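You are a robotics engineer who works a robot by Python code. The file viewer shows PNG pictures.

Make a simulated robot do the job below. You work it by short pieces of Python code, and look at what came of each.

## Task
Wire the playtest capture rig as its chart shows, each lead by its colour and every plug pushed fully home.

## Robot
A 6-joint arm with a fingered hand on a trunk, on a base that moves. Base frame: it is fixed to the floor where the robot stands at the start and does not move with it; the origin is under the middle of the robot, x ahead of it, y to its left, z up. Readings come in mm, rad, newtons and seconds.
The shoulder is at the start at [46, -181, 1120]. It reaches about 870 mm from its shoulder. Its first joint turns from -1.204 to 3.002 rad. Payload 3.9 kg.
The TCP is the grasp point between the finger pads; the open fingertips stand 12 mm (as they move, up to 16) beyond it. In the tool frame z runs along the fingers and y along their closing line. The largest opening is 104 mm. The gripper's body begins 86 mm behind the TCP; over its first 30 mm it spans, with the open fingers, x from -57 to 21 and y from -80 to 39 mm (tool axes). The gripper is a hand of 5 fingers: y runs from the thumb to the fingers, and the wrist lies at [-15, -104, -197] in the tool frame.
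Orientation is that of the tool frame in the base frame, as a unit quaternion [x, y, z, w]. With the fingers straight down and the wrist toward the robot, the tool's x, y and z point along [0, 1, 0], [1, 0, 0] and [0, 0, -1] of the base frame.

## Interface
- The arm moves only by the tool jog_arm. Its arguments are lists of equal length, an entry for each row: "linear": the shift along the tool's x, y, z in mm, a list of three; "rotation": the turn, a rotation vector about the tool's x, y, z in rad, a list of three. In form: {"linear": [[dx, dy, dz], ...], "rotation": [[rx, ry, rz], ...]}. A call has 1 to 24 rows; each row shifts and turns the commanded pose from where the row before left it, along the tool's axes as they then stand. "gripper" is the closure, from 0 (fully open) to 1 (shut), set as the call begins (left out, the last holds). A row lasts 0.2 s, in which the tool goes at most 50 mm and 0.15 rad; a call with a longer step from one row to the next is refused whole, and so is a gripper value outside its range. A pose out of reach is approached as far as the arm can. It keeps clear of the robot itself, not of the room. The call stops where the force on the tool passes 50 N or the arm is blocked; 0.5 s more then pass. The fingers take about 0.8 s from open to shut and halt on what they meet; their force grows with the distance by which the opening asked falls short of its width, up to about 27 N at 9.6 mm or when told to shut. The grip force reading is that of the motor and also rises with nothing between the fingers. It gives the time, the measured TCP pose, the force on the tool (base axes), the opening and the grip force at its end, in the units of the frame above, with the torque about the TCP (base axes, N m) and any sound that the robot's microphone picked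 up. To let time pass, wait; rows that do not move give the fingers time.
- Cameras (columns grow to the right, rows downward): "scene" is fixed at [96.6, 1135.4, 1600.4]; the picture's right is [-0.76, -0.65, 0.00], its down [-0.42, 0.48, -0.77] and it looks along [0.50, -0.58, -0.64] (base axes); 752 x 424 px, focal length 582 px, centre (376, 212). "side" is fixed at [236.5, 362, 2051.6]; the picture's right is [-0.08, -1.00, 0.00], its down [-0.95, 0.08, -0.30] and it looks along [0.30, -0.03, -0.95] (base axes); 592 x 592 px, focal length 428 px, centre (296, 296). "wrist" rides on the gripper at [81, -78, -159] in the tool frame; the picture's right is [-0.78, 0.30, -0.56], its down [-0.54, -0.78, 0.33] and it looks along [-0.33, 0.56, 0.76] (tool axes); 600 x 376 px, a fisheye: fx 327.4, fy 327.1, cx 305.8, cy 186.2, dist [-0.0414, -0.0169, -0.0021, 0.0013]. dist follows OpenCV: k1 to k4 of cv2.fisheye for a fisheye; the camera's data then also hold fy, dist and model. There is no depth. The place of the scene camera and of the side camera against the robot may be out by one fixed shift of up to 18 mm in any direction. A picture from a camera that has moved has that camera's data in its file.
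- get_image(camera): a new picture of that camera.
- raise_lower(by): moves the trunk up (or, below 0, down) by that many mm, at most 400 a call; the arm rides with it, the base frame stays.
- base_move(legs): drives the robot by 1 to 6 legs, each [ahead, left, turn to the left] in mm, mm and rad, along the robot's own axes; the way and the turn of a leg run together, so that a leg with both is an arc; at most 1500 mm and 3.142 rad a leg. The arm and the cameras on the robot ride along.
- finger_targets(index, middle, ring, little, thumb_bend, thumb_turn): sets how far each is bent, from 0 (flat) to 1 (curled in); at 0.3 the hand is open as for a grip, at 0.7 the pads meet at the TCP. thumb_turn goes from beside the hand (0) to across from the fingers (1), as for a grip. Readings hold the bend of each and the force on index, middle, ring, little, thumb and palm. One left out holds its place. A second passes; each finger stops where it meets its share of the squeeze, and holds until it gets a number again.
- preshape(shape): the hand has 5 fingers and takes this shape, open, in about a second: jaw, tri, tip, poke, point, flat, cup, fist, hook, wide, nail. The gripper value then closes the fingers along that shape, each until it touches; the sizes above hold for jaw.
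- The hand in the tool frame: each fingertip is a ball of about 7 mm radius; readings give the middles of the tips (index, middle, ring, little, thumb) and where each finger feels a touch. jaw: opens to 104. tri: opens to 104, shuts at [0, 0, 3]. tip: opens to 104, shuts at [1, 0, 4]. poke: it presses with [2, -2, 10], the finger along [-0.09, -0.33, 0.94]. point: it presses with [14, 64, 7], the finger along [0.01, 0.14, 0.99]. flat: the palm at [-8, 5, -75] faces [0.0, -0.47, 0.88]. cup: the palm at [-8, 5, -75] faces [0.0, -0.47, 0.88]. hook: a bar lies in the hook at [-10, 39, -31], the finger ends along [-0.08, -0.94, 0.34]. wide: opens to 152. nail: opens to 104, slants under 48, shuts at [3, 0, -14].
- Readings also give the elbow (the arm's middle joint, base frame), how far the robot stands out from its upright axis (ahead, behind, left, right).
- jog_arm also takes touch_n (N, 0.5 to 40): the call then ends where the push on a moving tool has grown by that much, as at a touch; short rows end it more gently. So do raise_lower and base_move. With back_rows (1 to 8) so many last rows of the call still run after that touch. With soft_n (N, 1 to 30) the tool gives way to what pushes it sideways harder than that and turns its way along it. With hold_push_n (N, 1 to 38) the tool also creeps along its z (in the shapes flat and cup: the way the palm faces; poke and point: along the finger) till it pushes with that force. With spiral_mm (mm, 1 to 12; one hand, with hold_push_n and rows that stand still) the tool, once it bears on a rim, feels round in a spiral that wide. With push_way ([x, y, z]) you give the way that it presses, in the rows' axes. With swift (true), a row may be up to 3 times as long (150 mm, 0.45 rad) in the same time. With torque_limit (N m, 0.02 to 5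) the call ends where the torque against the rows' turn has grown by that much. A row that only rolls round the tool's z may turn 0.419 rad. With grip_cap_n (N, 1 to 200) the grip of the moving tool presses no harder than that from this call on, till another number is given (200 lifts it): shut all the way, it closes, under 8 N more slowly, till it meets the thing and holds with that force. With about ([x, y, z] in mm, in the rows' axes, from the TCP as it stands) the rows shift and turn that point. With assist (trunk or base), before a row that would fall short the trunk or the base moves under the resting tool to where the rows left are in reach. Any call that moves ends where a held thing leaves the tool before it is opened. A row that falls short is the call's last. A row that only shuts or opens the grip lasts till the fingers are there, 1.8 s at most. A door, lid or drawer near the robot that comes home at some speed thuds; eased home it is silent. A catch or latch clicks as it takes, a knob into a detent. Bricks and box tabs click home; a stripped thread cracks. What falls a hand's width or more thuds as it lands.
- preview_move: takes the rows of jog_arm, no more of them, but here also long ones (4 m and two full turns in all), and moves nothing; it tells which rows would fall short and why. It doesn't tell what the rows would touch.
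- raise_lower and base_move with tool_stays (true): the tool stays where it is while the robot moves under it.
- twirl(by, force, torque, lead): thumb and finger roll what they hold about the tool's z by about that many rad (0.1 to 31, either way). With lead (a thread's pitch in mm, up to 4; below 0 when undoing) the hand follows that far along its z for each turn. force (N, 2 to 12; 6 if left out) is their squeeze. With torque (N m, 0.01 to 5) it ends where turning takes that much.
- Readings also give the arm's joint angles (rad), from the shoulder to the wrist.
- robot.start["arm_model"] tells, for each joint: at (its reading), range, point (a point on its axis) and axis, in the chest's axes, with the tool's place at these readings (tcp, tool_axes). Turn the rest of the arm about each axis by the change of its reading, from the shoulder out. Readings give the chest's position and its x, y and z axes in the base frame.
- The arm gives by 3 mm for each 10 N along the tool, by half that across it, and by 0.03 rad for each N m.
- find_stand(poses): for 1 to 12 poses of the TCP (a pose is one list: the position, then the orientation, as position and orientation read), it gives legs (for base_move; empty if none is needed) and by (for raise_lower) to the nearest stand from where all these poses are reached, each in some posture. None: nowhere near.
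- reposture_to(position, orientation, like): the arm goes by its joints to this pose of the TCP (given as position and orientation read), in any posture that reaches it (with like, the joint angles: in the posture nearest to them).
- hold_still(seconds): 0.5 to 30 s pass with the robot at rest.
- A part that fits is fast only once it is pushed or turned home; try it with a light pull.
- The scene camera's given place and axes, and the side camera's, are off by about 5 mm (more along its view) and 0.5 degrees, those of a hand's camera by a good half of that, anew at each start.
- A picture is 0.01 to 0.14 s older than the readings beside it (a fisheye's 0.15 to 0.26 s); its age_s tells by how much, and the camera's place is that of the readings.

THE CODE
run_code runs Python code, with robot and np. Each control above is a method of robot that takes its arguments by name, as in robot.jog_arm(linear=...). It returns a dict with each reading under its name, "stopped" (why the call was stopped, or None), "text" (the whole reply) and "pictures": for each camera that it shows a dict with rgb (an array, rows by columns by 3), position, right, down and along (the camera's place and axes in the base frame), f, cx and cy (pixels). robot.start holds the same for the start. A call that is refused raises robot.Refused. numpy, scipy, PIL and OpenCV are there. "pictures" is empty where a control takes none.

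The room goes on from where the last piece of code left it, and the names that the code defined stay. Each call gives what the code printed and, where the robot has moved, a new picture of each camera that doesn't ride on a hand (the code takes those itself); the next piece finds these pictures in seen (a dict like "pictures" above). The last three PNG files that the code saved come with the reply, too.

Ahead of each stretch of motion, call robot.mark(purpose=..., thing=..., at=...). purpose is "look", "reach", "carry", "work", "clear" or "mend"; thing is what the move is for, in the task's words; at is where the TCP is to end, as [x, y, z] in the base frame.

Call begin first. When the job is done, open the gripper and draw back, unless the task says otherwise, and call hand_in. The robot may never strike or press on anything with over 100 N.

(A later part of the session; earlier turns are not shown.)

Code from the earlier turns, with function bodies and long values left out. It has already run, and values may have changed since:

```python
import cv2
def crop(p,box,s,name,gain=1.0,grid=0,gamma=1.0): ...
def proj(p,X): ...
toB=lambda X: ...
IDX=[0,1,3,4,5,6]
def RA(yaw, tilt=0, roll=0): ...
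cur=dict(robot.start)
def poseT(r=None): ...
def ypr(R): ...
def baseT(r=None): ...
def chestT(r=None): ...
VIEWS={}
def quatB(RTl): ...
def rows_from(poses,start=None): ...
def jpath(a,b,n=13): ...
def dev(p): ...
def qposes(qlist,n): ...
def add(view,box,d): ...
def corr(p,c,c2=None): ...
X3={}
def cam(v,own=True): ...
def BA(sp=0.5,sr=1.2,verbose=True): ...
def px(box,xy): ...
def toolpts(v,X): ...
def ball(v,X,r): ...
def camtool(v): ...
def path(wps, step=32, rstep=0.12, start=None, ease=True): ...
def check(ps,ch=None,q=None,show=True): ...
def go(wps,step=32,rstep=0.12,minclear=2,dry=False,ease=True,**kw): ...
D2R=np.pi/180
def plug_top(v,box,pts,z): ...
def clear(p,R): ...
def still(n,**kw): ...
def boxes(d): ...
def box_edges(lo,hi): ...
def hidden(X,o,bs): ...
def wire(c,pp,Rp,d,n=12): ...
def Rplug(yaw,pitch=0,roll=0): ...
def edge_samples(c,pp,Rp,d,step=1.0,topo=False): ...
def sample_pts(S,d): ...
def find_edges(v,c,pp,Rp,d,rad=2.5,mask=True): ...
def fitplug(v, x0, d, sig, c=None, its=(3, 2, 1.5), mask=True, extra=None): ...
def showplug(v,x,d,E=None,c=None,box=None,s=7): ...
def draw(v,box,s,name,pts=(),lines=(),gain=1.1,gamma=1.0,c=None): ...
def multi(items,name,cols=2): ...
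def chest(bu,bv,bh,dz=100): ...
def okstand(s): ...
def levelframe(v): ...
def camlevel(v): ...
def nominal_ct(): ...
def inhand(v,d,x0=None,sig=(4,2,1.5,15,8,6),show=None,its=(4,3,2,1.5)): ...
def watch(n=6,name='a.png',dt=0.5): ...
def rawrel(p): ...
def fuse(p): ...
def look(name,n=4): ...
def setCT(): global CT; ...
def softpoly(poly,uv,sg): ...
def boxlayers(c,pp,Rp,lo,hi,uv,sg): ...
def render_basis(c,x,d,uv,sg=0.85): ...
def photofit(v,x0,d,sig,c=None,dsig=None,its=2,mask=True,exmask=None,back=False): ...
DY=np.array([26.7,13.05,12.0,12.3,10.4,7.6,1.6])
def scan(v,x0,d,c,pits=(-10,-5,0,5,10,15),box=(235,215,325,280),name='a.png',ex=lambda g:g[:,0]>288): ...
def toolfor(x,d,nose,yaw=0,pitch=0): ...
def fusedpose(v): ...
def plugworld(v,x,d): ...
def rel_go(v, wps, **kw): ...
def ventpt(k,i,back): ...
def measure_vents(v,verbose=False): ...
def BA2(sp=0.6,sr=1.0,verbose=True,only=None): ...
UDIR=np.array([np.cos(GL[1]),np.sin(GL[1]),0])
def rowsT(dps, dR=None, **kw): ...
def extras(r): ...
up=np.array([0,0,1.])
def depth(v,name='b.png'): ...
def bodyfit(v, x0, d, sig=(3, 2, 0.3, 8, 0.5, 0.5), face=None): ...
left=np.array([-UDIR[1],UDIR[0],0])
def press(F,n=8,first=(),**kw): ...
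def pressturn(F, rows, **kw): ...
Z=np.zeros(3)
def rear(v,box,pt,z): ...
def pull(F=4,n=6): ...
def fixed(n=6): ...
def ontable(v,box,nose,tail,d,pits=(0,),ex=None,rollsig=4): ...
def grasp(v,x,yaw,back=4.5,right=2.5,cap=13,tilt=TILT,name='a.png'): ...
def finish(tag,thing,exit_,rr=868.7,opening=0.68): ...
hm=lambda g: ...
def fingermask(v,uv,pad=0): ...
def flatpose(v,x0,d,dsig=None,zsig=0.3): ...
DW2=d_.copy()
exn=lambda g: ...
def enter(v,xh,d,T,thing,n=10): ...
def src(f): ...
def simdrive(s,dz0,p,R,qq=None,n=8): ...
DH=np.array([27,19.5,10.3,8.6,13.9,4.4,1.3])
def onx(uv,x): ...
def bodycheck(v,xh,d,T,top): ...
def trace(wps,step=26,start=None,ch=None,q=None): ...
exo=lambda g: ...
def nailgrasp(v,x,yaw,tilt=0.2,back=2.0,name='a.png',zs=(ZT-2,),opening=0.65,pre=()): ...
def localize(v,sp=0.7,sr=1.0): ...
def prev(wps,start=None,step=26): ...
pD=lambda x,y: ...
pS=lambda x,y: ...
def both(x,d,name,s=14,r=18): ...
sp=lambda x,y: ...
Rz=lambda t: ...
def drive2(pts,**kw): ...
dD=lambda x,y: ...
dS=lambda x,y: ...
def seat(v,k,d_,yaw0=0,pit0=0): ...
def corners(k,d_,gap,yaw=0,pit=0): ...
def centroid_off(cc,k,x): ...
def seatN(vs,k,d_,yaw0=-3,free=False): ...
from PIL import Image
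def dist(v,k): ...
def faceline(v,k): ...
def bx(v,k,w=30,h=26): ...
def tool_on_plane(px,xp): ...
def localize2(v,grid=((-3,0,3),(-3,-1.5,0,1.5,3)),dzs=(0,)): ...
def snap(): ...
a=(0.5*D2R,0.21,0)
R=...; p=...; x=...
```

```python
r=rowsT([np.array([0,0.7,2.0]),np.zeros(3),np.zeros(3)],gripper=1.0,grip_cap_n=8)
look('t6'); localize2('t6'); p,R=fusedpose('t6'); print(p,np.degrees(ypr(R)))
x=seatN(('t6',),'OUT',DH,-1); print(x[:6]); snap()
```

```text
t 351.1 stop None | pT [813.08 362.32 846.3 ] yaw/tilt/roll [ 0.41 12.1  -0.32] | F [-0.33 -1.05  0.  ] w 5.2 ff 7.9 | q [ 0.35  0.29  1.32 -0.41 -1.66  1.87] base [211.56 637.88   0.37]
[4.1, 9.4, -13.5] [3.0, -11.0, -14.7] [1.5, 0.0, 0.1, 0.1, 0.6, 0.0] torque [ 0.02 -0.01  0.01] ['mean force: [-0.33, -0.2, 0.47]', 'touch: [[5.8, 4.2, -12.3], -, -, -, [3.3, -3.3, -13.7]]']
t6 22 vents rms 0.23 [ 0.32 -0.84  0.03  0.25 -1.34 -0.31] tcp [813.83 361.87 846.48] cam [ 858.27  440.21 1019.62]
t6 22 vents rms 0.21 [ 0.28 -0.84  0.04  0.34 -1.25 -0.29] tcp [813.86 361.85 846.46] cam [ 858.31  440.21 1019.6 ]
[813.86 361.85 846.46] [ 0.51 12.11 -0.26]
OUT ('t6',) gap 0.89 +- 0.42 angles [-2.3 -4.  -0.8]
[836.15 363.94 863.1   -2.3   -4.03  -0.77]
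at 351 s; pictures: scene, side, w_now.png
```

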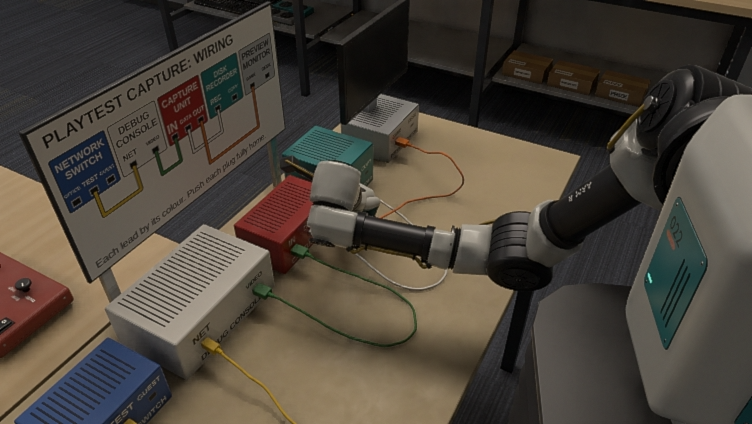

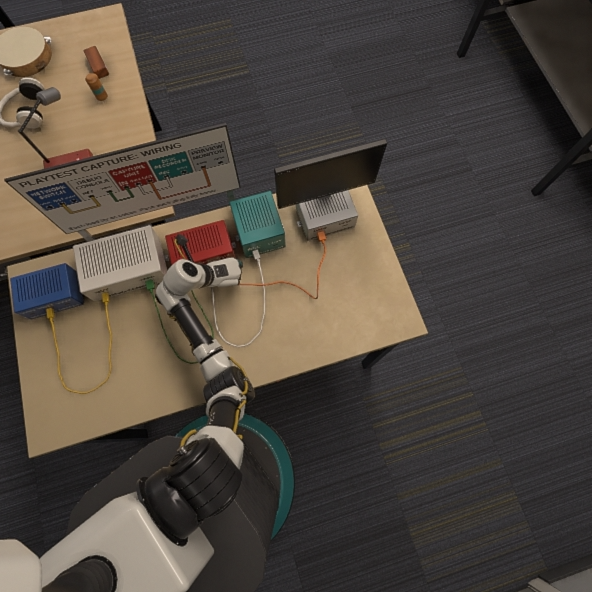

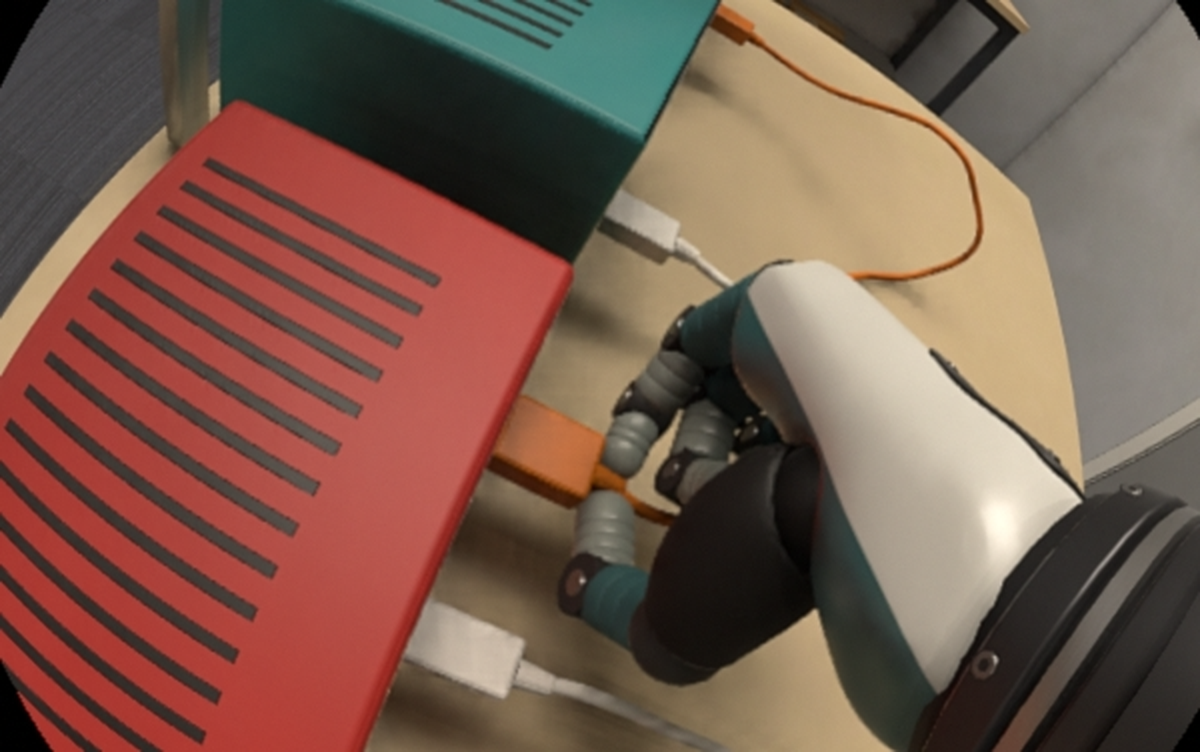

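```python
robot.mark(purpose='work',thing='orange plug in CAPTURE OUT (push it fully home)',at=toB(np.array([817.,362.,847.])).tolist())
r=pressturn(13,[(Z,Z)]*10,gripper=1.0,grip_cap_n=12)
look('t7'); localize2('t7'); p,R=fusedpose('t7'); print(p,np.degrees(ypr(R)))
x=seatN(('t7',),'OUT',DH,-1); print(x[:6]); snap()
```

```text
t 353.5 stop None | pT [814.26 360.73 846.3 ] yaw/tilt/roll [ 0.32 12.12 -0.08] | F [-13.78  -2.61   0.5 ] w 1.2 ff 11.9 | q [ 0.36  0.29  1.3  -0.4  -1.65  1.87] base [211.56 637.88   0.37]
[5.4, 5.5, -12.8] [3.4, -11.6, -16.0] [22.4, 0.0, 0.0, 0.0, 9.4, 0.1] torque [ 0.03 -0.2  -0.17] ['mean force: [-10.04, -4.27, 0.14]', 'touch: [[9.2, 3.6, -13.3], -, -, -, [2.8, -4.4, -14.7]]']
t7 21 vents rms 0.20 [ 0.03 -1.11  0.42 -0.85 -0.87 -0.02] tcp [814.71 359.96 846.13] cam [ 859.2   437.49 1019.63]
t7 21 vents rms 0.17 [-0.05 -1.13  0.43 -0.83 -0.64  0.03] tcp [814.75 359.95 846.11] cam [ 859.27  437.5  1019.59]
[814.75 359.95 846.11] [ 0.34 12.16 -0.04]
OUT ('t7',) gap -0.35 +- 0.63 angles [-1.8 -4.5 -0.2]
[837.4  363.77 863.24  -1.79  -4.46  -0.23]
at 354 s; pictures: scene, side, w_now.png
```

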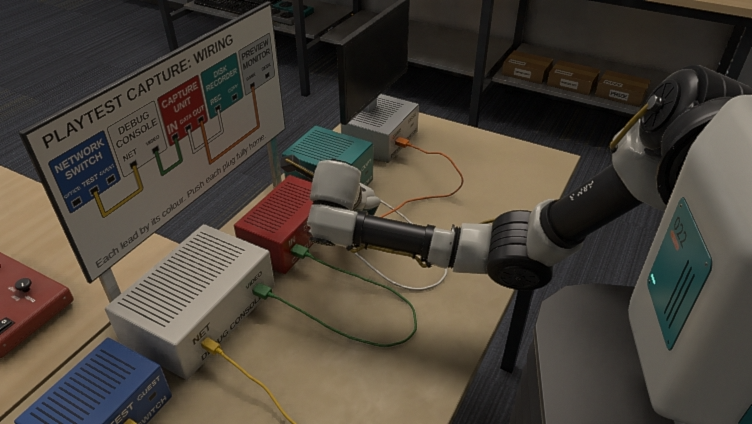

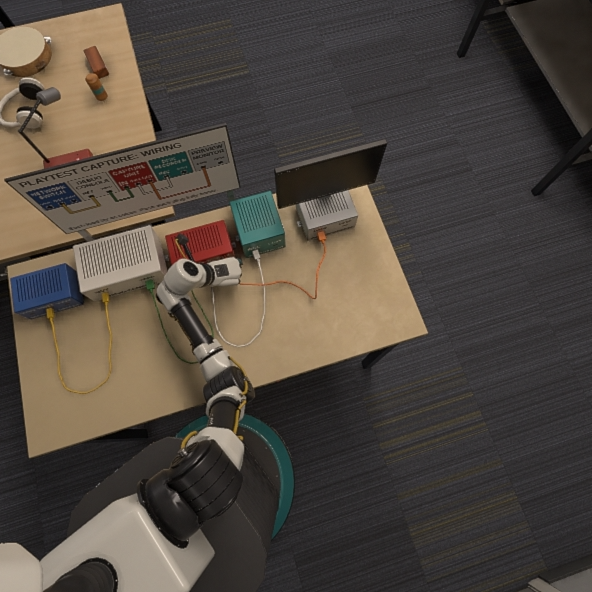

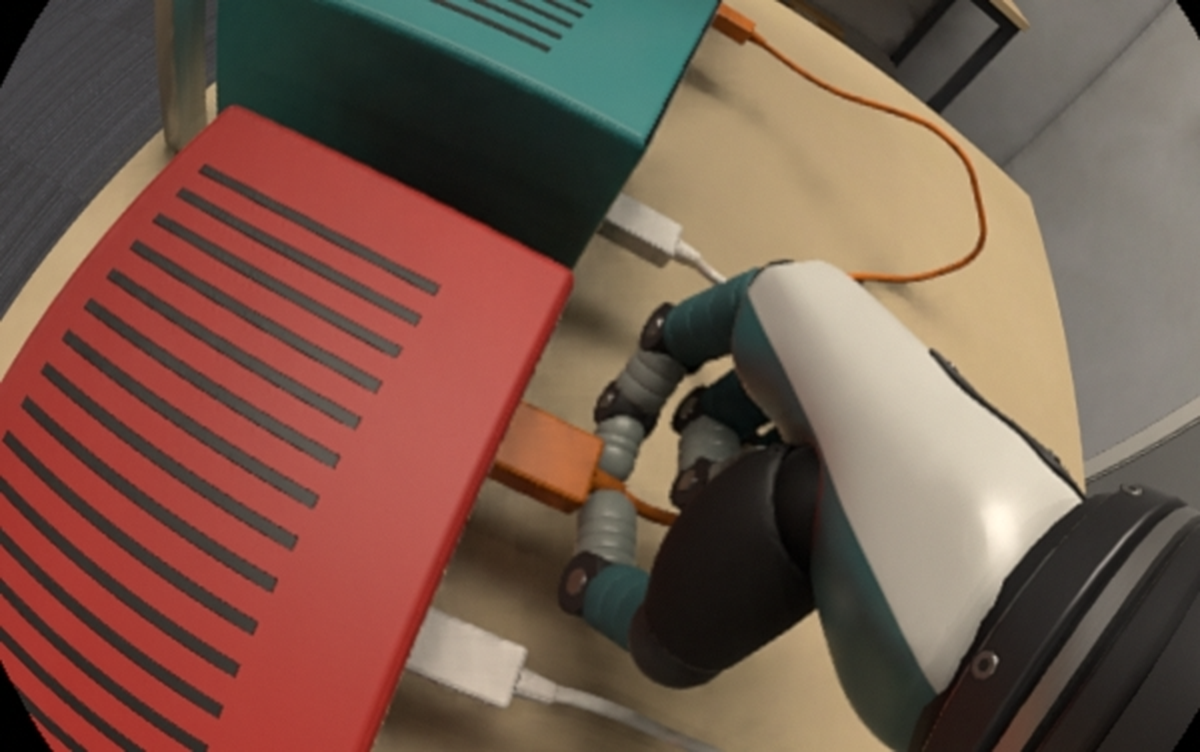

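```python
robot.mark(purpose='clear',thing='orange plug in CAPTURE OUT',at=toB(np.array([805.,364.,878.])).tolist())
r=rowsT([-1.5*UDIR]*2,gripper=0.79)
p,R=poseT(); a=(0.5*D2R,0.21,0)
if cur['width']>15:
    r=go([(p+np.array([-4,0,8.]),a),((806.5,364,878),a)],step=16)
    look('t8'); localize2('t8',dzs=(0,3)); p,R=fusedpose('t8'); print(p,np.degrees(ypr(R)))
    for k,d in (('OUT',DH),('DATA',DW2),('REC',DW2),('GAME',DH)):
        try: x=seatN(('t8',),k,d,-1); print(x[:6])
        except Exception as e: print(k,'fail')
    multi([('t8',bx('t8',k),8,dict(gain=1.3)) for k in ('DATA','OUT','REC')],'cmp.png',cols=3)
snap()
```

```text
t 354.6 stop None | pT [819.02 361.42 845.3 ] yaw/tilt/roll [ 0.79 12.26  0.09] | F [ 0.93 -0.41 -0.2 ] w 23.7 ff 0.0 | q [ 0.36  0.29  1.31 -0.4  -1.65  1.87] base [211.76 637.83   0.37]
[1.9, 20.1, -13.6] [1.4, -19.0, -14.9] [0.0, 0.0, 0.1, 0.0, 0.0, 0.1] torque [-0.01  0.02 -0.01] []
check n 4 err 0.0 margin 0.26 (j6) q4 1.31 elbow z 1000 r 325 clear (23.6, (6, 30, -18), 2)
t 355.9 stop None | pT [804.42 366.27 880.4 ] yaw/tilt/roll [ 0.22 12.25  0.03] | F [ 0.01  0.51 -0.3 ] w 22.8 ff 0.1 | q [ 0.34  0.3   1.45 -0.4  -1.77  1.83] base [211.56 637.88   0.37]
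t8 31 vents rms 0.15 [-0.23  0.46  2.67 -0.63  0.06  0.59] tcp [804.13 364.58 877.77] cam [ 848.62  441.64 1051.48]
t8 31 vents rms 0.15 [-0.22  0.46  2.67 -0.63 -0.01  0.62] tcp [804.13 364.59 877.76] cam [ 848.61  441.63 1051.48]
[804.13 364.59 877.76] [ 0.21 12.24  0.1 ]
OUT ('t8',) gap 0.44 +- 0.34 angles [-1.7 -3.7  0.7]
[836.59 363.74 862.95  -1.67  -3.7    0.69]
DATA ('t8',) gap 0.26 +- 0.35 angles [ 0.5 -3.8 -2.2]
[837.1  421.49 863.19   0.51  -3.83  -2.18]
REC ('t8',) gap 1.01 +- 0.37 angles [ 2.5  2.9 -3.4]
[835.63 267.45 861.1    2.46   2.86  -3.42]
GAME ('t8',) gap 1.14 +- 0.36 angles [-6.  -0.2  0.7]
[834.01  62.61 862.02  -5.98  -0.22   0.72]
at 356 s; pictures: scene, side, cmp.png, w_now.png
```

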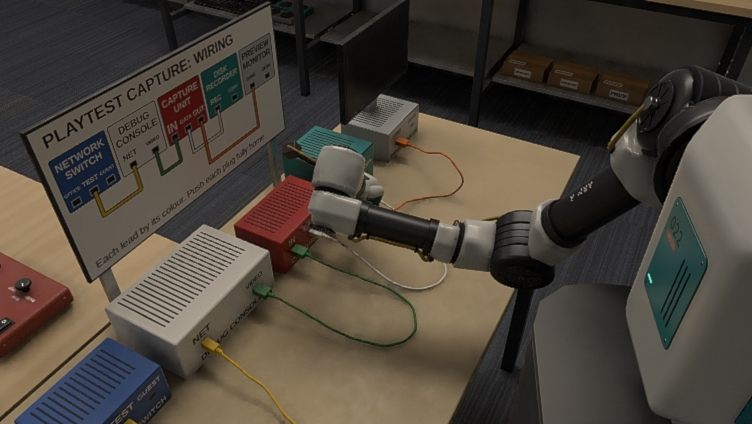

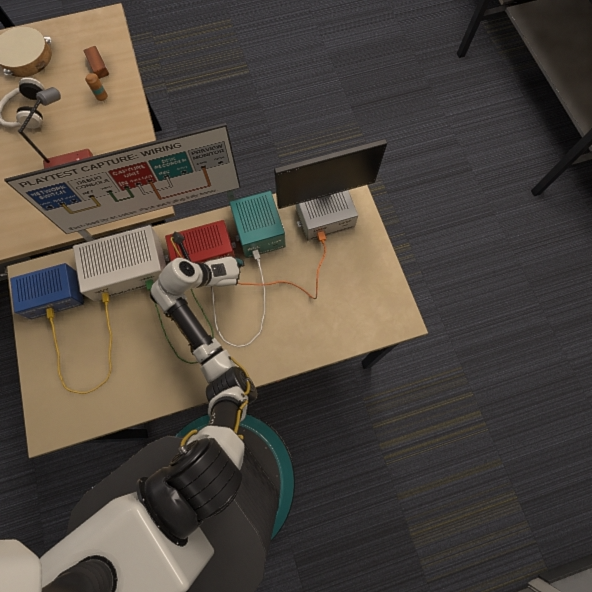

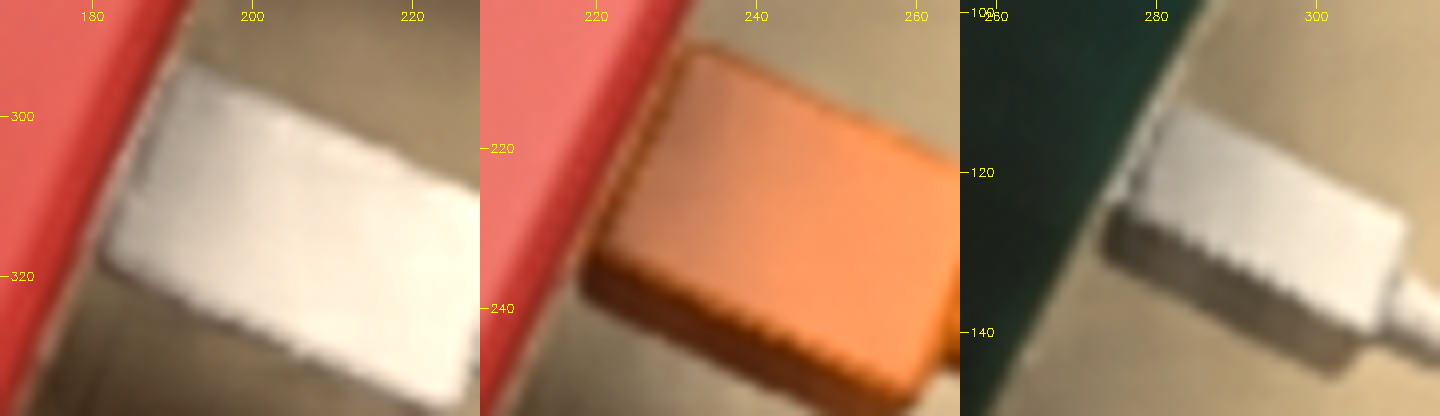

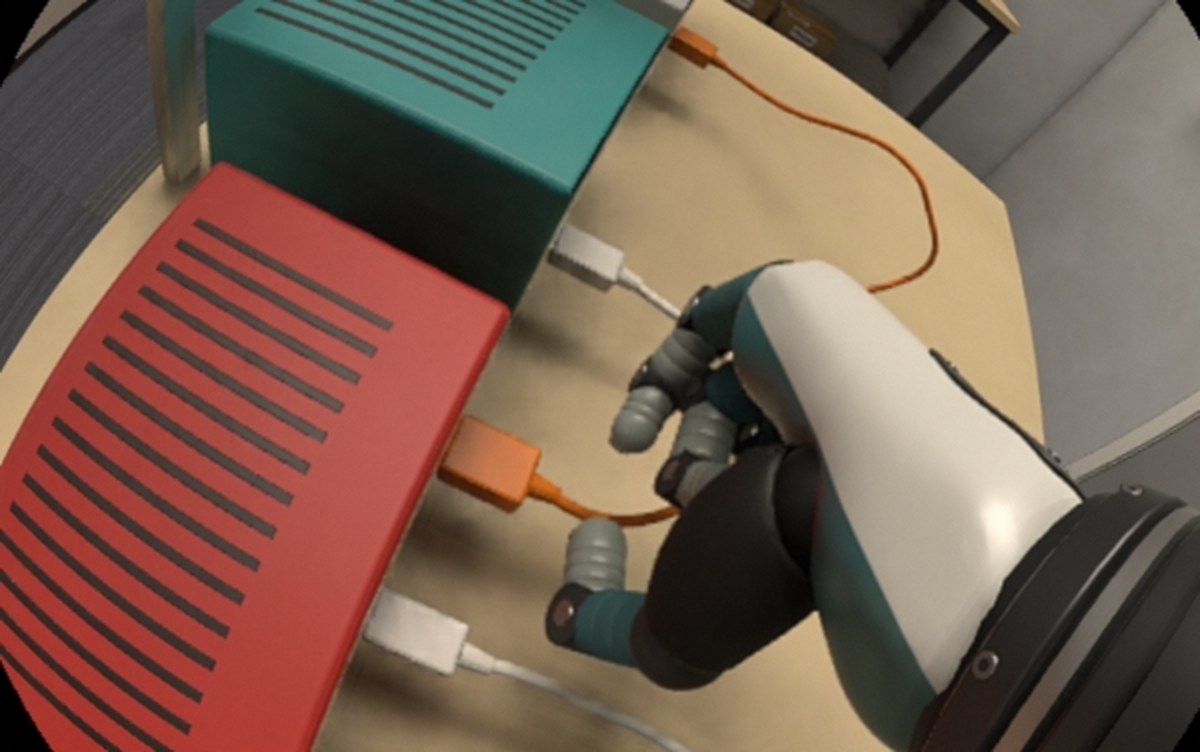

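```python
def rect(v,k,s=8,dv=24,z0=-10,z1=28,gain=1.4):
    T=X3[k]; c=cam(v); vs=np.arange(dv,-dv,-1/s); zs=np.arange(z1,z0,-1/s)
    G=T+np.stack(np.broadcast_arrays(0.*vs[None,:]+0.004*vs[None,:],vs[None,:],zs[:,None]),-1); uv=proj(c,G).astype(np.float32)
    im=cv2.remap(VIEWS[v]['f32'].astype(np.float32),uv[...,0],uv[...,1],cv2.INTER_CUBIC)
    im=np.ascontiguousarray(np.clip(im*gain,0,255).astype(np.uint8))
    for z in range(-10,29,2):
        y=int((z1-z)*s); cv2.line(im,(0,y),(14 if z%10==0 else 6,y),(0,255,255),1)
    y=int((z1-6)*s); cv2.line(im,(0,y),(110,y),(0,255,255),1); cv2.line(im,(im.shape[1]-110,y),(im.shape[1],y),(0,255,255),1)
    o=c['position']; cv2.putText(im,'%s %s slope %.1f'%(k,v,(o[2]-868)/(T[0]-o[0])),(18,14),cv2.FONT_HERSHEY_SIMPLEX,0.5,(255,255,255),1)
    return im
L=[rect(v,k) for v,k in (('i2','NET'),('j0','NET'),('q0','NET'),('q1','NET'),('q1d','NET'),('q1g','NET'),('h2','TEST'),('i0','TEST'),('q4','GAME'),('r0','GAME'),('r6','GAME'),('p1','OUT'))]
Image.fromarray(np.vstack([np.hstack(L[i:i+4]) for i in (0,4,8)])).save('cmp.png')
```

```text
at 356 s; pictures: cmp.png
```

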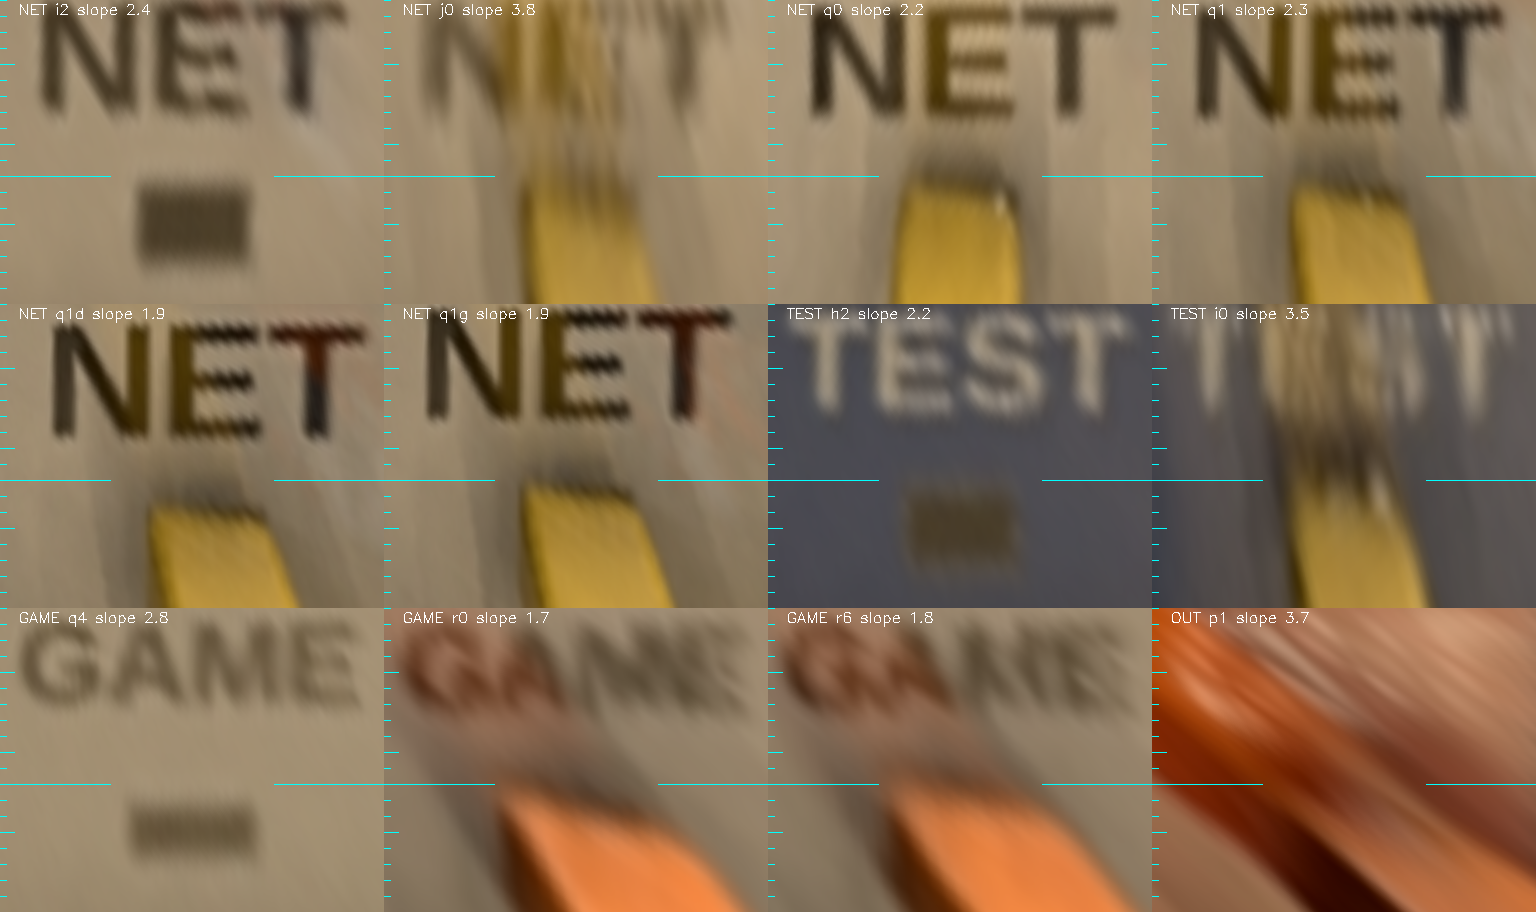

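```python
for v in ('h8','i5','n3','s6','t8'):
    r_=VIEWS[v]['r']; print(v,baseT(r_),np.array(r_['joint angles'])[IDX],poseT(r_)[0],np.degrees(ypr(poseT(r_)[1])),r_.get('trunk'))
print([l for l in cur['text'].split('\n') if l.startswith(('stands','robot x','trunk'))])
```

```text
h8 [184.02 984.44   0.37] [ 0.79 -0.06  0.91 -0.81 -1.77  2.09] [838.09 878.87 869.6 ] [-8.16 17.27 -3.54] None
i5 [184.02 984.44   0.37] [ 0.61  0.25  1.18 -0.58 -1.72  1.9 ] [837.51 718.56 868.5 ] [-6.12 17.27 -4.67] None
n3 [206.26 650.1    0.42] [ 0.76 -0.07  0.7  -0.71 -1.71  2.25] [839.89 590.37 847.8 ] [-8.33 11.87 -2.04] None
s6 [217.24 472.     0.37] [ 0.59 -0.16  0.98 -0.8  -1.66  2.01] [815.93 419.64 846.5 ] [ 3.2  11.33 -0.16] None
t8 [211.56 637.88   0.37] [ 0.34  0.3   1.45 -0.4  -1.77  1.83] [804.42 366.27 880.4 ] [ 0.22 12.25  0.03] None
['trunk travel left (down, up): [-391.0, 66.0]', 'robot x, y, heading: [69.9, 668.4, 0.587]', 'stands out: [482.0, 322.0, 284.0, 526.0]']
at 356 s; pictures: none, as the robot has not moved
```

```python
sd=seen['side']; cS=cam('D') if np.linalg.norm(cam('D')['position'][2]-2051)<60 else cam('S')
im=crop(sd,(0,330,330,592),4,None,1.8,20)
def draw_circle(cu,cv_,r,z,col):
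    t=np.linspace(0,2*np.pi,80); P=np.c_[cu+r*np.cos(t),cv_+r*np.sin(t),np.full(80,z)]; uv=(proj(cS,P)-[0,330]+0.5)*4
    cv2.polylines(im,[uv.astype(np.int32)],True,col,1)
draw_circle(211.6,637.9,300,250,(0,255,255)); draw_circle(184,984,300,250,(255,255,0)); draw_circle(198,810,300,250,(255,0,255))
Image.fromarray(im).save('cmp.png')
ch=chestT(); ch2=(ch[0]+np.array([184-211.56,990-637.88,0]),ch[1])
a=(0.5*D2R,0.21,0)
st=(np.array([777,716.,895]),RA(*a))
W=[((800,720,880),a),((813,720.8,848),a),((806,721,885),a),((800,800,892),a),((806,878,880),a),((815,880.8,848),a),((806,880,885),a),((790,860,960),(0.1,0.21,0))]
check(path(W,20,start=st),ch=ch2)
for w in W: print(np.round(check([(np.array(w[0],float),RA(*w[1]))],ch=ch2)[3][IDX],2))
```

```text
check n 22 err 0.0 margin 0.13 (j6) q4 1.00 elbow z 1004 r 295 clear (28.9, (8, 48, -32), 1)
check n 1 err 0.0 margin 0.29 (j6) q4 1.32 elbow z 1009 r 336 clear (41.0, (8, 48, -32), 1)
[ 0.42  0.3   1.32 -0.4  -1.71  1.82]
check n 1 err 0.0 margin 0.41 (j6) q4 1.17 elbow z 1012 r 337 clear (27.9, (8, 48, -32), 1)
[ 0.45  0.28  1.17 -0.42 -1.6   1.86]
check n 1 err 0.0 margin 0.29 (j6) q4 1.30 elbow z 1013 r 339 clear (35.1, (6, 30, -18), 1)
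[ 0.44  0.3   1.3  -0.4  -1.71  1.81]
check n 1 err 0.0 margin 0.24 (j6) q4 1.29 elbow z 1011 r 309 clear (41.1, (6, 30, -18), 1)
[ 0.5   0.12  1.29 -0.58 -1.76  1.83]
check n 1 err 0.0 margin 0.28 (j6) q4 1.10 elbow z 1027 r 296 clear (36.2, (6, 30, -18), 0)
[ 0.59 -0.03  1.1  -0.71 -1.73  1.92]
check n 1 err 0.0 margin 0.37 (j2) q4 0.96 elbow z 1032 r 302 clear (27.0, (8, 48, -32), 0)
[ 0.62 -0.03  0.96 -0.7  -1.63  2.  ]
check n 1 err 0.0 margin 0.27 (j6) q4 1.11 elbow z 1028 r 297 clear (36.4, (6, 30, -18), 0)
[ 0.6  -0.04  1.11 -0.71 -1.74  1.92]
check n 1 err 0.0 margin 0.13 (j6) q4 1.42 elbow z 1022 r 297 clear (86.9, (4, 14, -13), 0)
[ 0.57 -0.    1.42 -0.72 -1.88  1.65]
at 356 s; pictures: cmp.png
```

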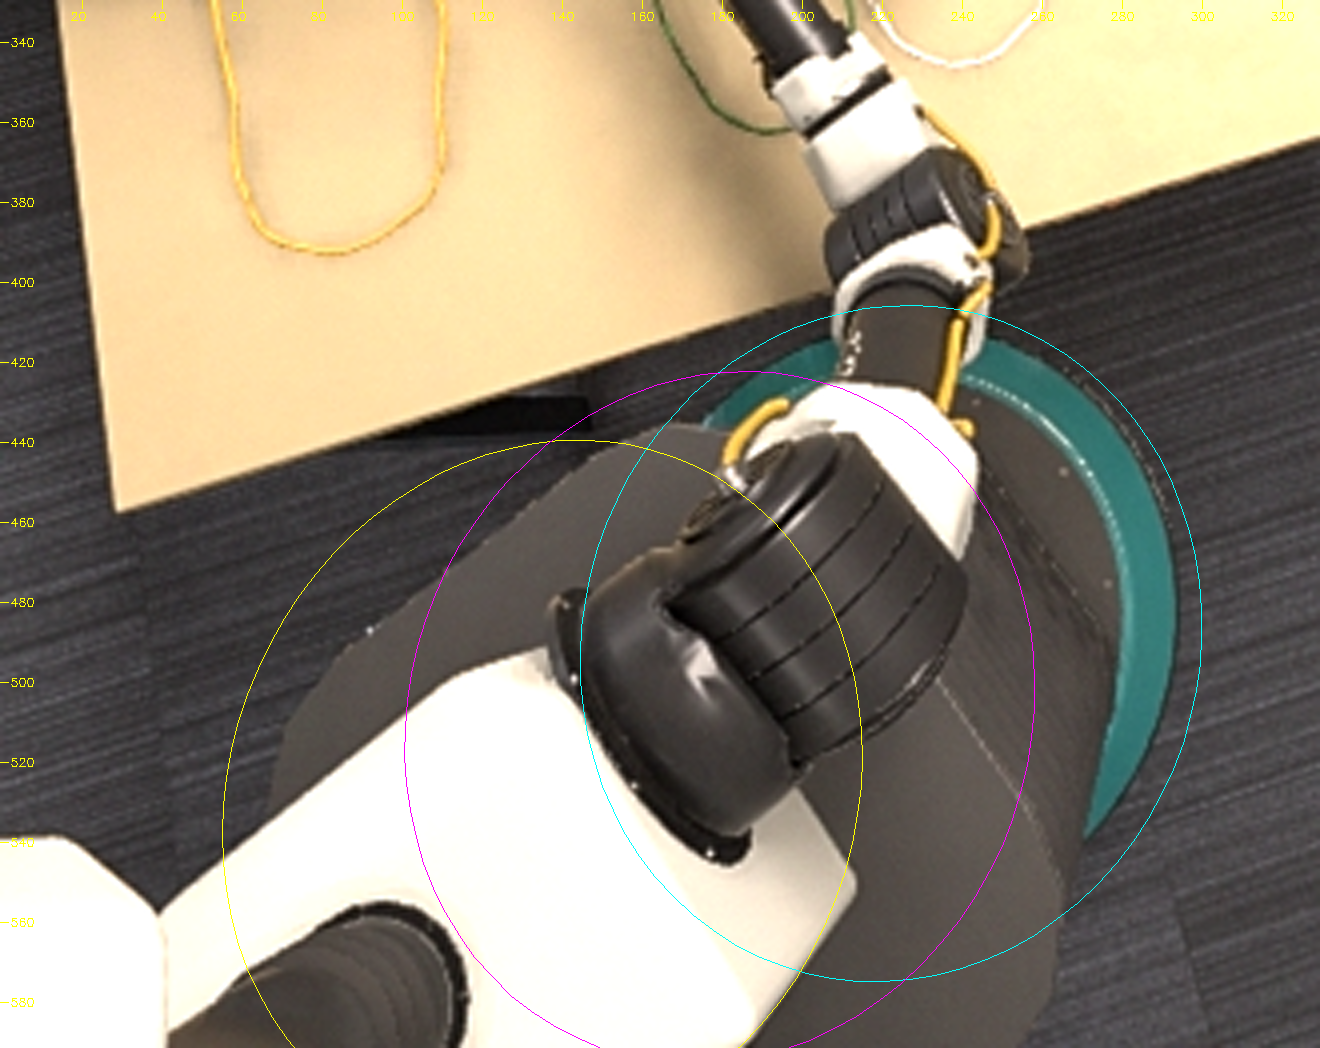

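```python
robot.mark(purpose='mend',thing='yellow plug in CONSOLE NET (push it fully home)',at=toB(np.array([814.,720.8,848.])).tolist())
r=drive2([(187,790,0.37),(184,988,0.37)])
a=(0.5*D2R,0.21,0)
if not r['stopped']:
    p,R=poseT()
    if 760<p[0]<795 and 700<p[1]<735:
        r=go([((797,720.5,878),a),((807,720.8,867),a)],step=18,gripper=0.81)
        look('u0'); localize2('u0',grid=((-6,-3,0,3,6),(-4,-2,0,2,4)),dzs=(-2,2)); p,R=fusedpose('u0'); print(p,np.degrees(ypr(R)))
        x=seatN(('u0',),'NET',DY,-1); print(x[:6])
        multi([('u0',bx('u0','NET'),10,dict(gain=1.3))],'cmp.png',cols=1)
snap()
```

```text
t 359.2 stop None | pT [776.11 720.06 879.5 ] yaw/tilt/roll [ 0.21 11.79  0.09] | F [ 0.6   0.38 -0.2 ] w 22.8 ff 0.0 | q [ 0.34  0.31  1.44 -0.39 -1.77  1.82] base [183.1  996.11   0.37]
check n 4 err 0.0 margin 0.26 (j6) q4 1.25 elbow z 1002 r 329 clear (33.9, (8, 48, -32), 1)
t 360.3 stop None | pT [807.04 721.05 866.5 ] yaw/tilt/roll [ 0.21 11.67  0.1 ] | F [0.04 0.2  1.3 ] w 20.3 ff 0.1 | q [ 0.44  0.29  1.26 -0.41 -1.67  1.84] base [183.06 995.91   0.37]
u0 33 vents rms 0.07 [ 0.53 -0.24 -1.24  0.76  0.34 -1.33] tcp [806.89 722.03 867.41] cam [ 852.98  799.35 1040.58]
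u0 31 vents rms 0.08 [ 0.53 -0.26 -1.24  0.7   0.51 -1.46] tcp [806.86 722.01 867.43] cam [ 852.99  799.33 1040.59]
[806.86 722.01 867.43] [ 0.26 11.67  0.02]
NET ('u0',) gap 1.07 +- 0.35 angles [-3.6  2.5 -0.5]
[837.83 722.9  861.34  -3.58   2.48  -0.48]
at 360 s; pictures: scene, side, cmp.png, w_now.png
```

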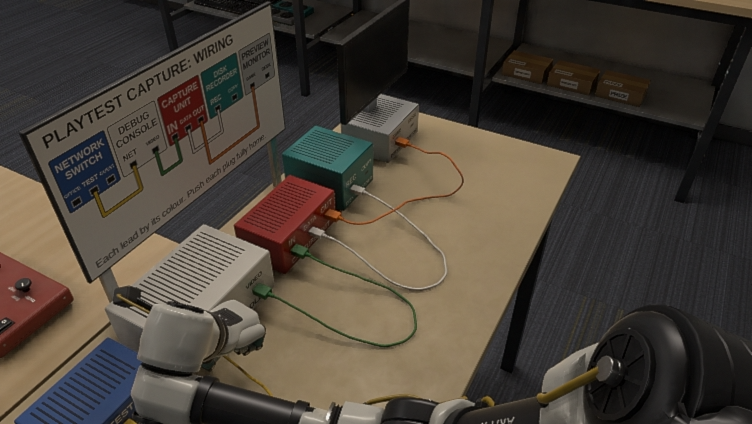

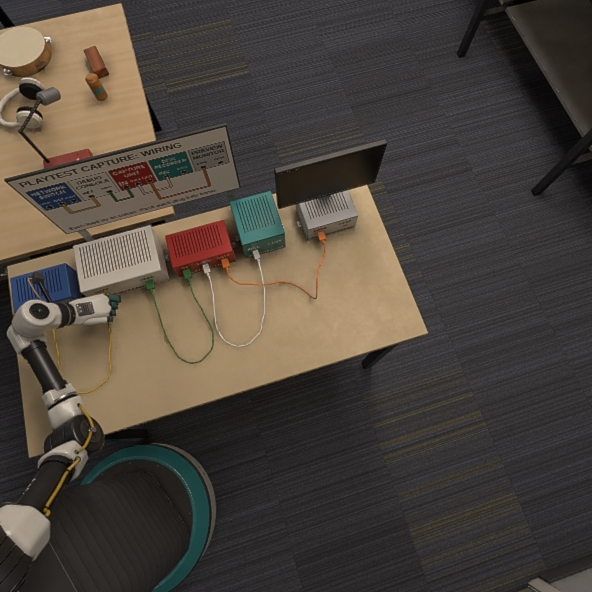

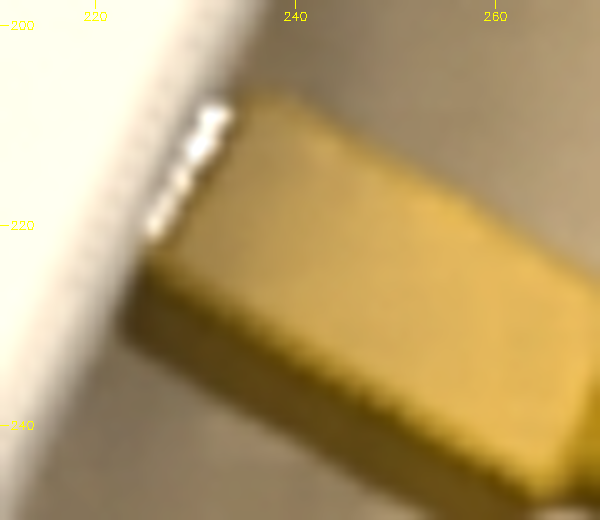

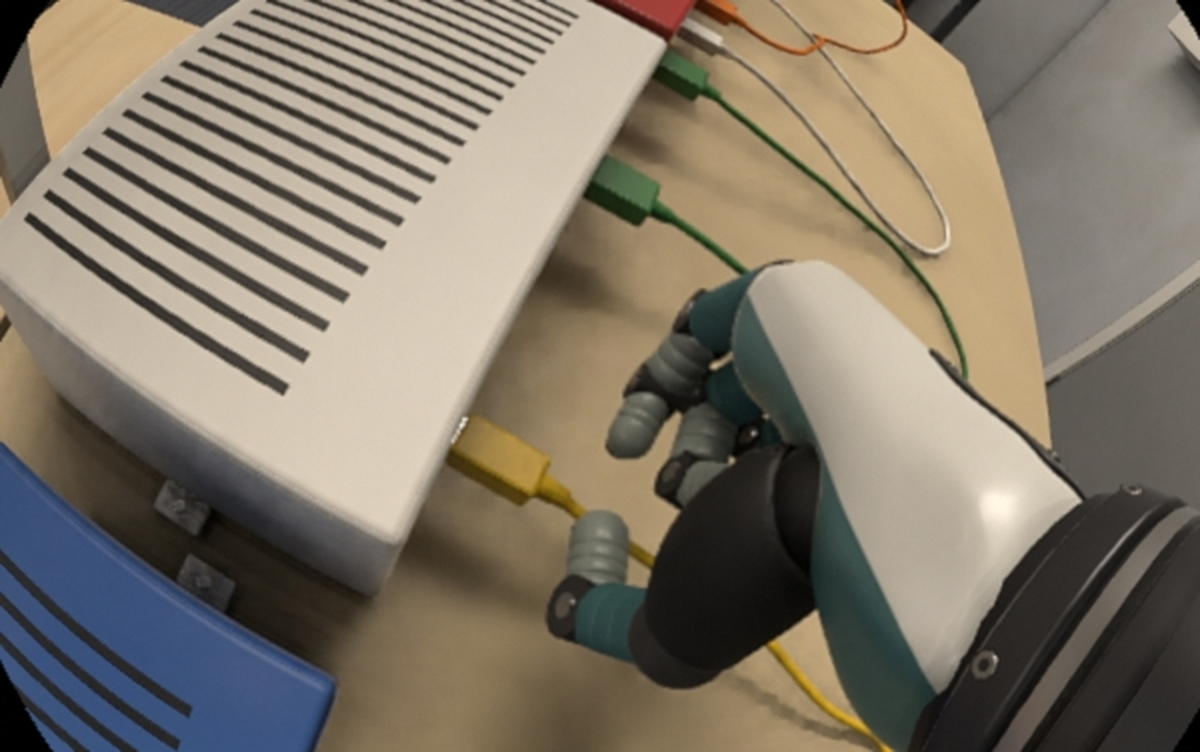

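```python
r=rel_go('u0',[((814.5,723.0,847.5),(0.5*D2R,0.21,0))],step=10,touch_n=6)
look('u1'); localize2('u1',dzs=(-2,0)); p,R=fusedpose('u1'); print(p,np.degrees(ypr(R)),cur['finger forces'])
if abs(p[2]-847)<2 and abs(p[1]-723.2)<2 and 812<p[0]<817.5 and not cur['stopped']:
    r=still(3,gripper=1.0,grip_cap_n=8)
    look('u2'); localize2('u2'); p,R=fusedpose('u2'); print(p,np.degrees(ypr(R)))
    x=seatN(('u2',),'NET',DY,-1); print(x[:6])
snap()
```

```text
check n 4 err 0.0 margin 0.35 (j6) q4 1.15 elbow z 1013 r 338 clear (26.3, (8, 48, -32), 1)
t 361.6 stop None | pT [814.66 722.66 847.  ] yaw/tilt/roll [ 0.77 12.46 -0.17] | F [-0.3   0.99  0.8 ] w 20.3 ff 0.0 | q [ 0.45  0.28  1.18 -0.43 -1.59  1.87] base [183.08 996.01   0.37]
u1 26 vents rms 0.07 [ 0.3   0.33 -1.25 -0.27  0.6  -0.16] tcp [814.02 723.18 848.39] cam [ 857.35  801.51 1021.83]
u1 26 vents rms 0.08 [ 0.33  0.34 -1.24 -0.26  0.59 -0.25] tcp [813.98 723.17 848.39] cam [ 857.31  801.5  1021.82]
[813.98 723.17 848.39] [ 0.77 12.36 -0.19] [0.1, 0.0, 0.0, 0.0, 0.0, 0.0]
t 363.8 stop None | pT [814.26 722.23 846.9 ] yaw/tilt/roll [ 0.77 12.46 -0.17] | F [-2.52 -2.62  0.1 ] w 2.0 ff 8.1 | q [ 0.45  0.28  1.18 -0.43 -1.59  1.87] base [183.06 995.91   0.37]
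[6.5, 0.0, 0.0, 0.0, 3.3, 0.0] [3.8, 6.2, -14.3] [2.7, -11.2, -14.8] ['touch: [[5.0, 2.2, -14.5], -, -, -, [2.2, -4.7, -15.2]]']
u2 26 vents rms 0.06 [-0.68 -0.46  0.57 -0.39  0.29  0.2 ] tcp [814.89 722.25 846.54] cam [ 858.19  800.46 1020.03]
u2 25 vents rms 0.06 [-0.56 -0.39  0.61 -0.28  0.14  0.17] tcp [814.77 722.24 846.51] cam [ 858.04  800.45 1020.01]
[814.77 722.24 846.51] [ 0.75 12.39 -0.16]
NET ('u2',) gap 0.93 +- 0.36 angles [-4.3  1.  -1. ]
[837.97 723.15 861.76  -4.34   0.97  -1.02]
at 364 s; pictures: scene, side, w_now.png
```

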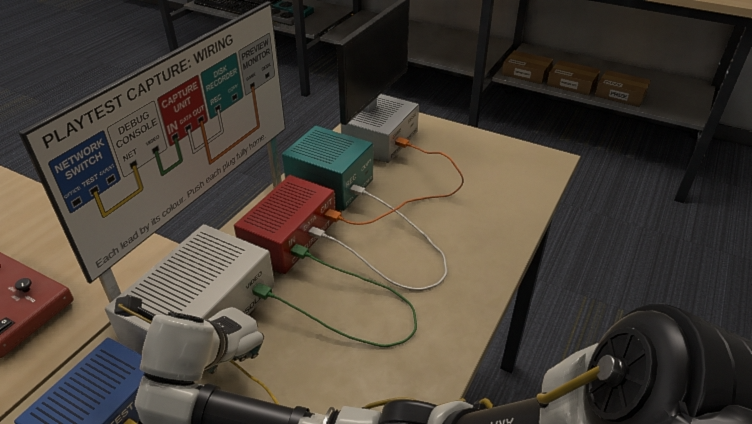

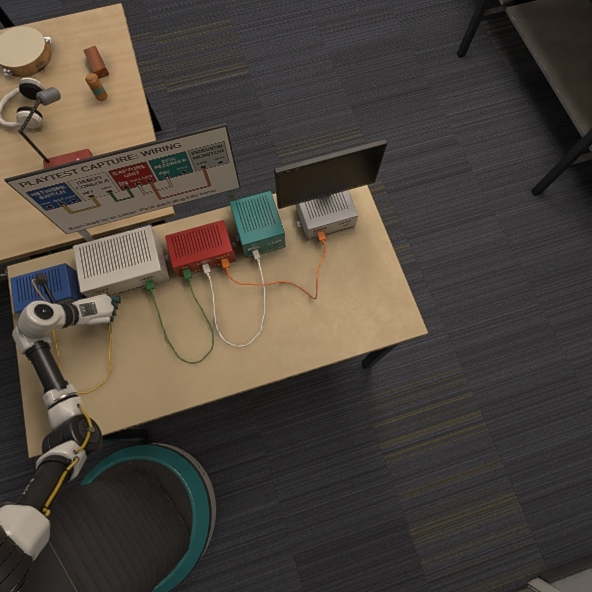

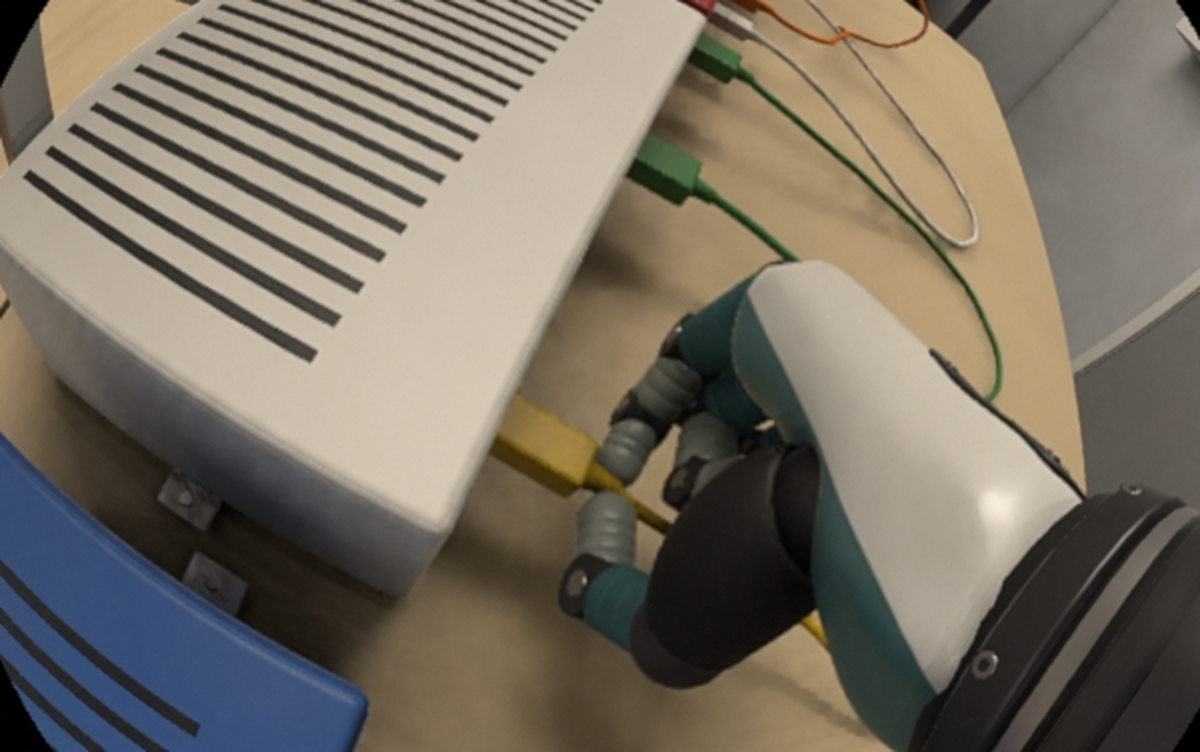

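```python
robot.mark(purpose='work',thing='yellow plug in CONSOLE NET (push it fully home)',at=toB(np.array([818.,719.5,847.])).tolist())
r=pressturn(13,[(-0.75*left+0.1*up,Z)]*4+[(Z,Z)]*6,gripper=1.0,grip_cap_n=12)
look('u3'); localize2('u3'); p,R=fusedpose('u3'); print(p,np.degrees(ypr(R)))
x=seatN(('u3',),'NET',DY,-1); print(x[:6]); snap()
```

```text
t 365.9 stop None | pT [817.25 718.61 845.9 ] yaw/tilt/roll [ 0.53 12.22 -0.23] | F [-12.06  -0.83   0.4 ] w 1.8 ff 11.6 | q [ 0.46  0.28  1.14 -0.43 -1.58  1.87] base [183.06 995.91   0.37]
[3.8, 6.2, -14.3] [0.4, -11.1, -16.6] [11.4, 0.1, 0.0, 0.0, 7.5, 0.1] torque [ 0.04 -0.19 -0.04] ['mean force: [-10.21, -3.36, 0.15]', 'touch: [[5.5, 1.9, -14.0], -, -, -, [1.6, -4.8, -16.0]]']
u3 26 vents rms 0.07 [-0.17 -0.19 -0.06 -0.47 -0.3  -0.07] tcp [817.48 718.81 846.  ] cam [ 861.34  797.06 1019.33]
u3 25 vents rms 0.08 [-0.17 -0.17 -0.03 -0.4  -0.17 -0.05] tcp [817.45 718.79 845.98] cam [ 861.33  797.06 1019.3 ]
[817.45 718.79 845.98] [ 0.58 12.27 -0.22]
NET ('u3',) gap 0.33 +- 0.38 angles [ 0.5  1.  -0.4]
[838.54 721.59 861.79   0.53   1.01  -0.42]
at 366 s; pictures: scene, side, w_now.png
```

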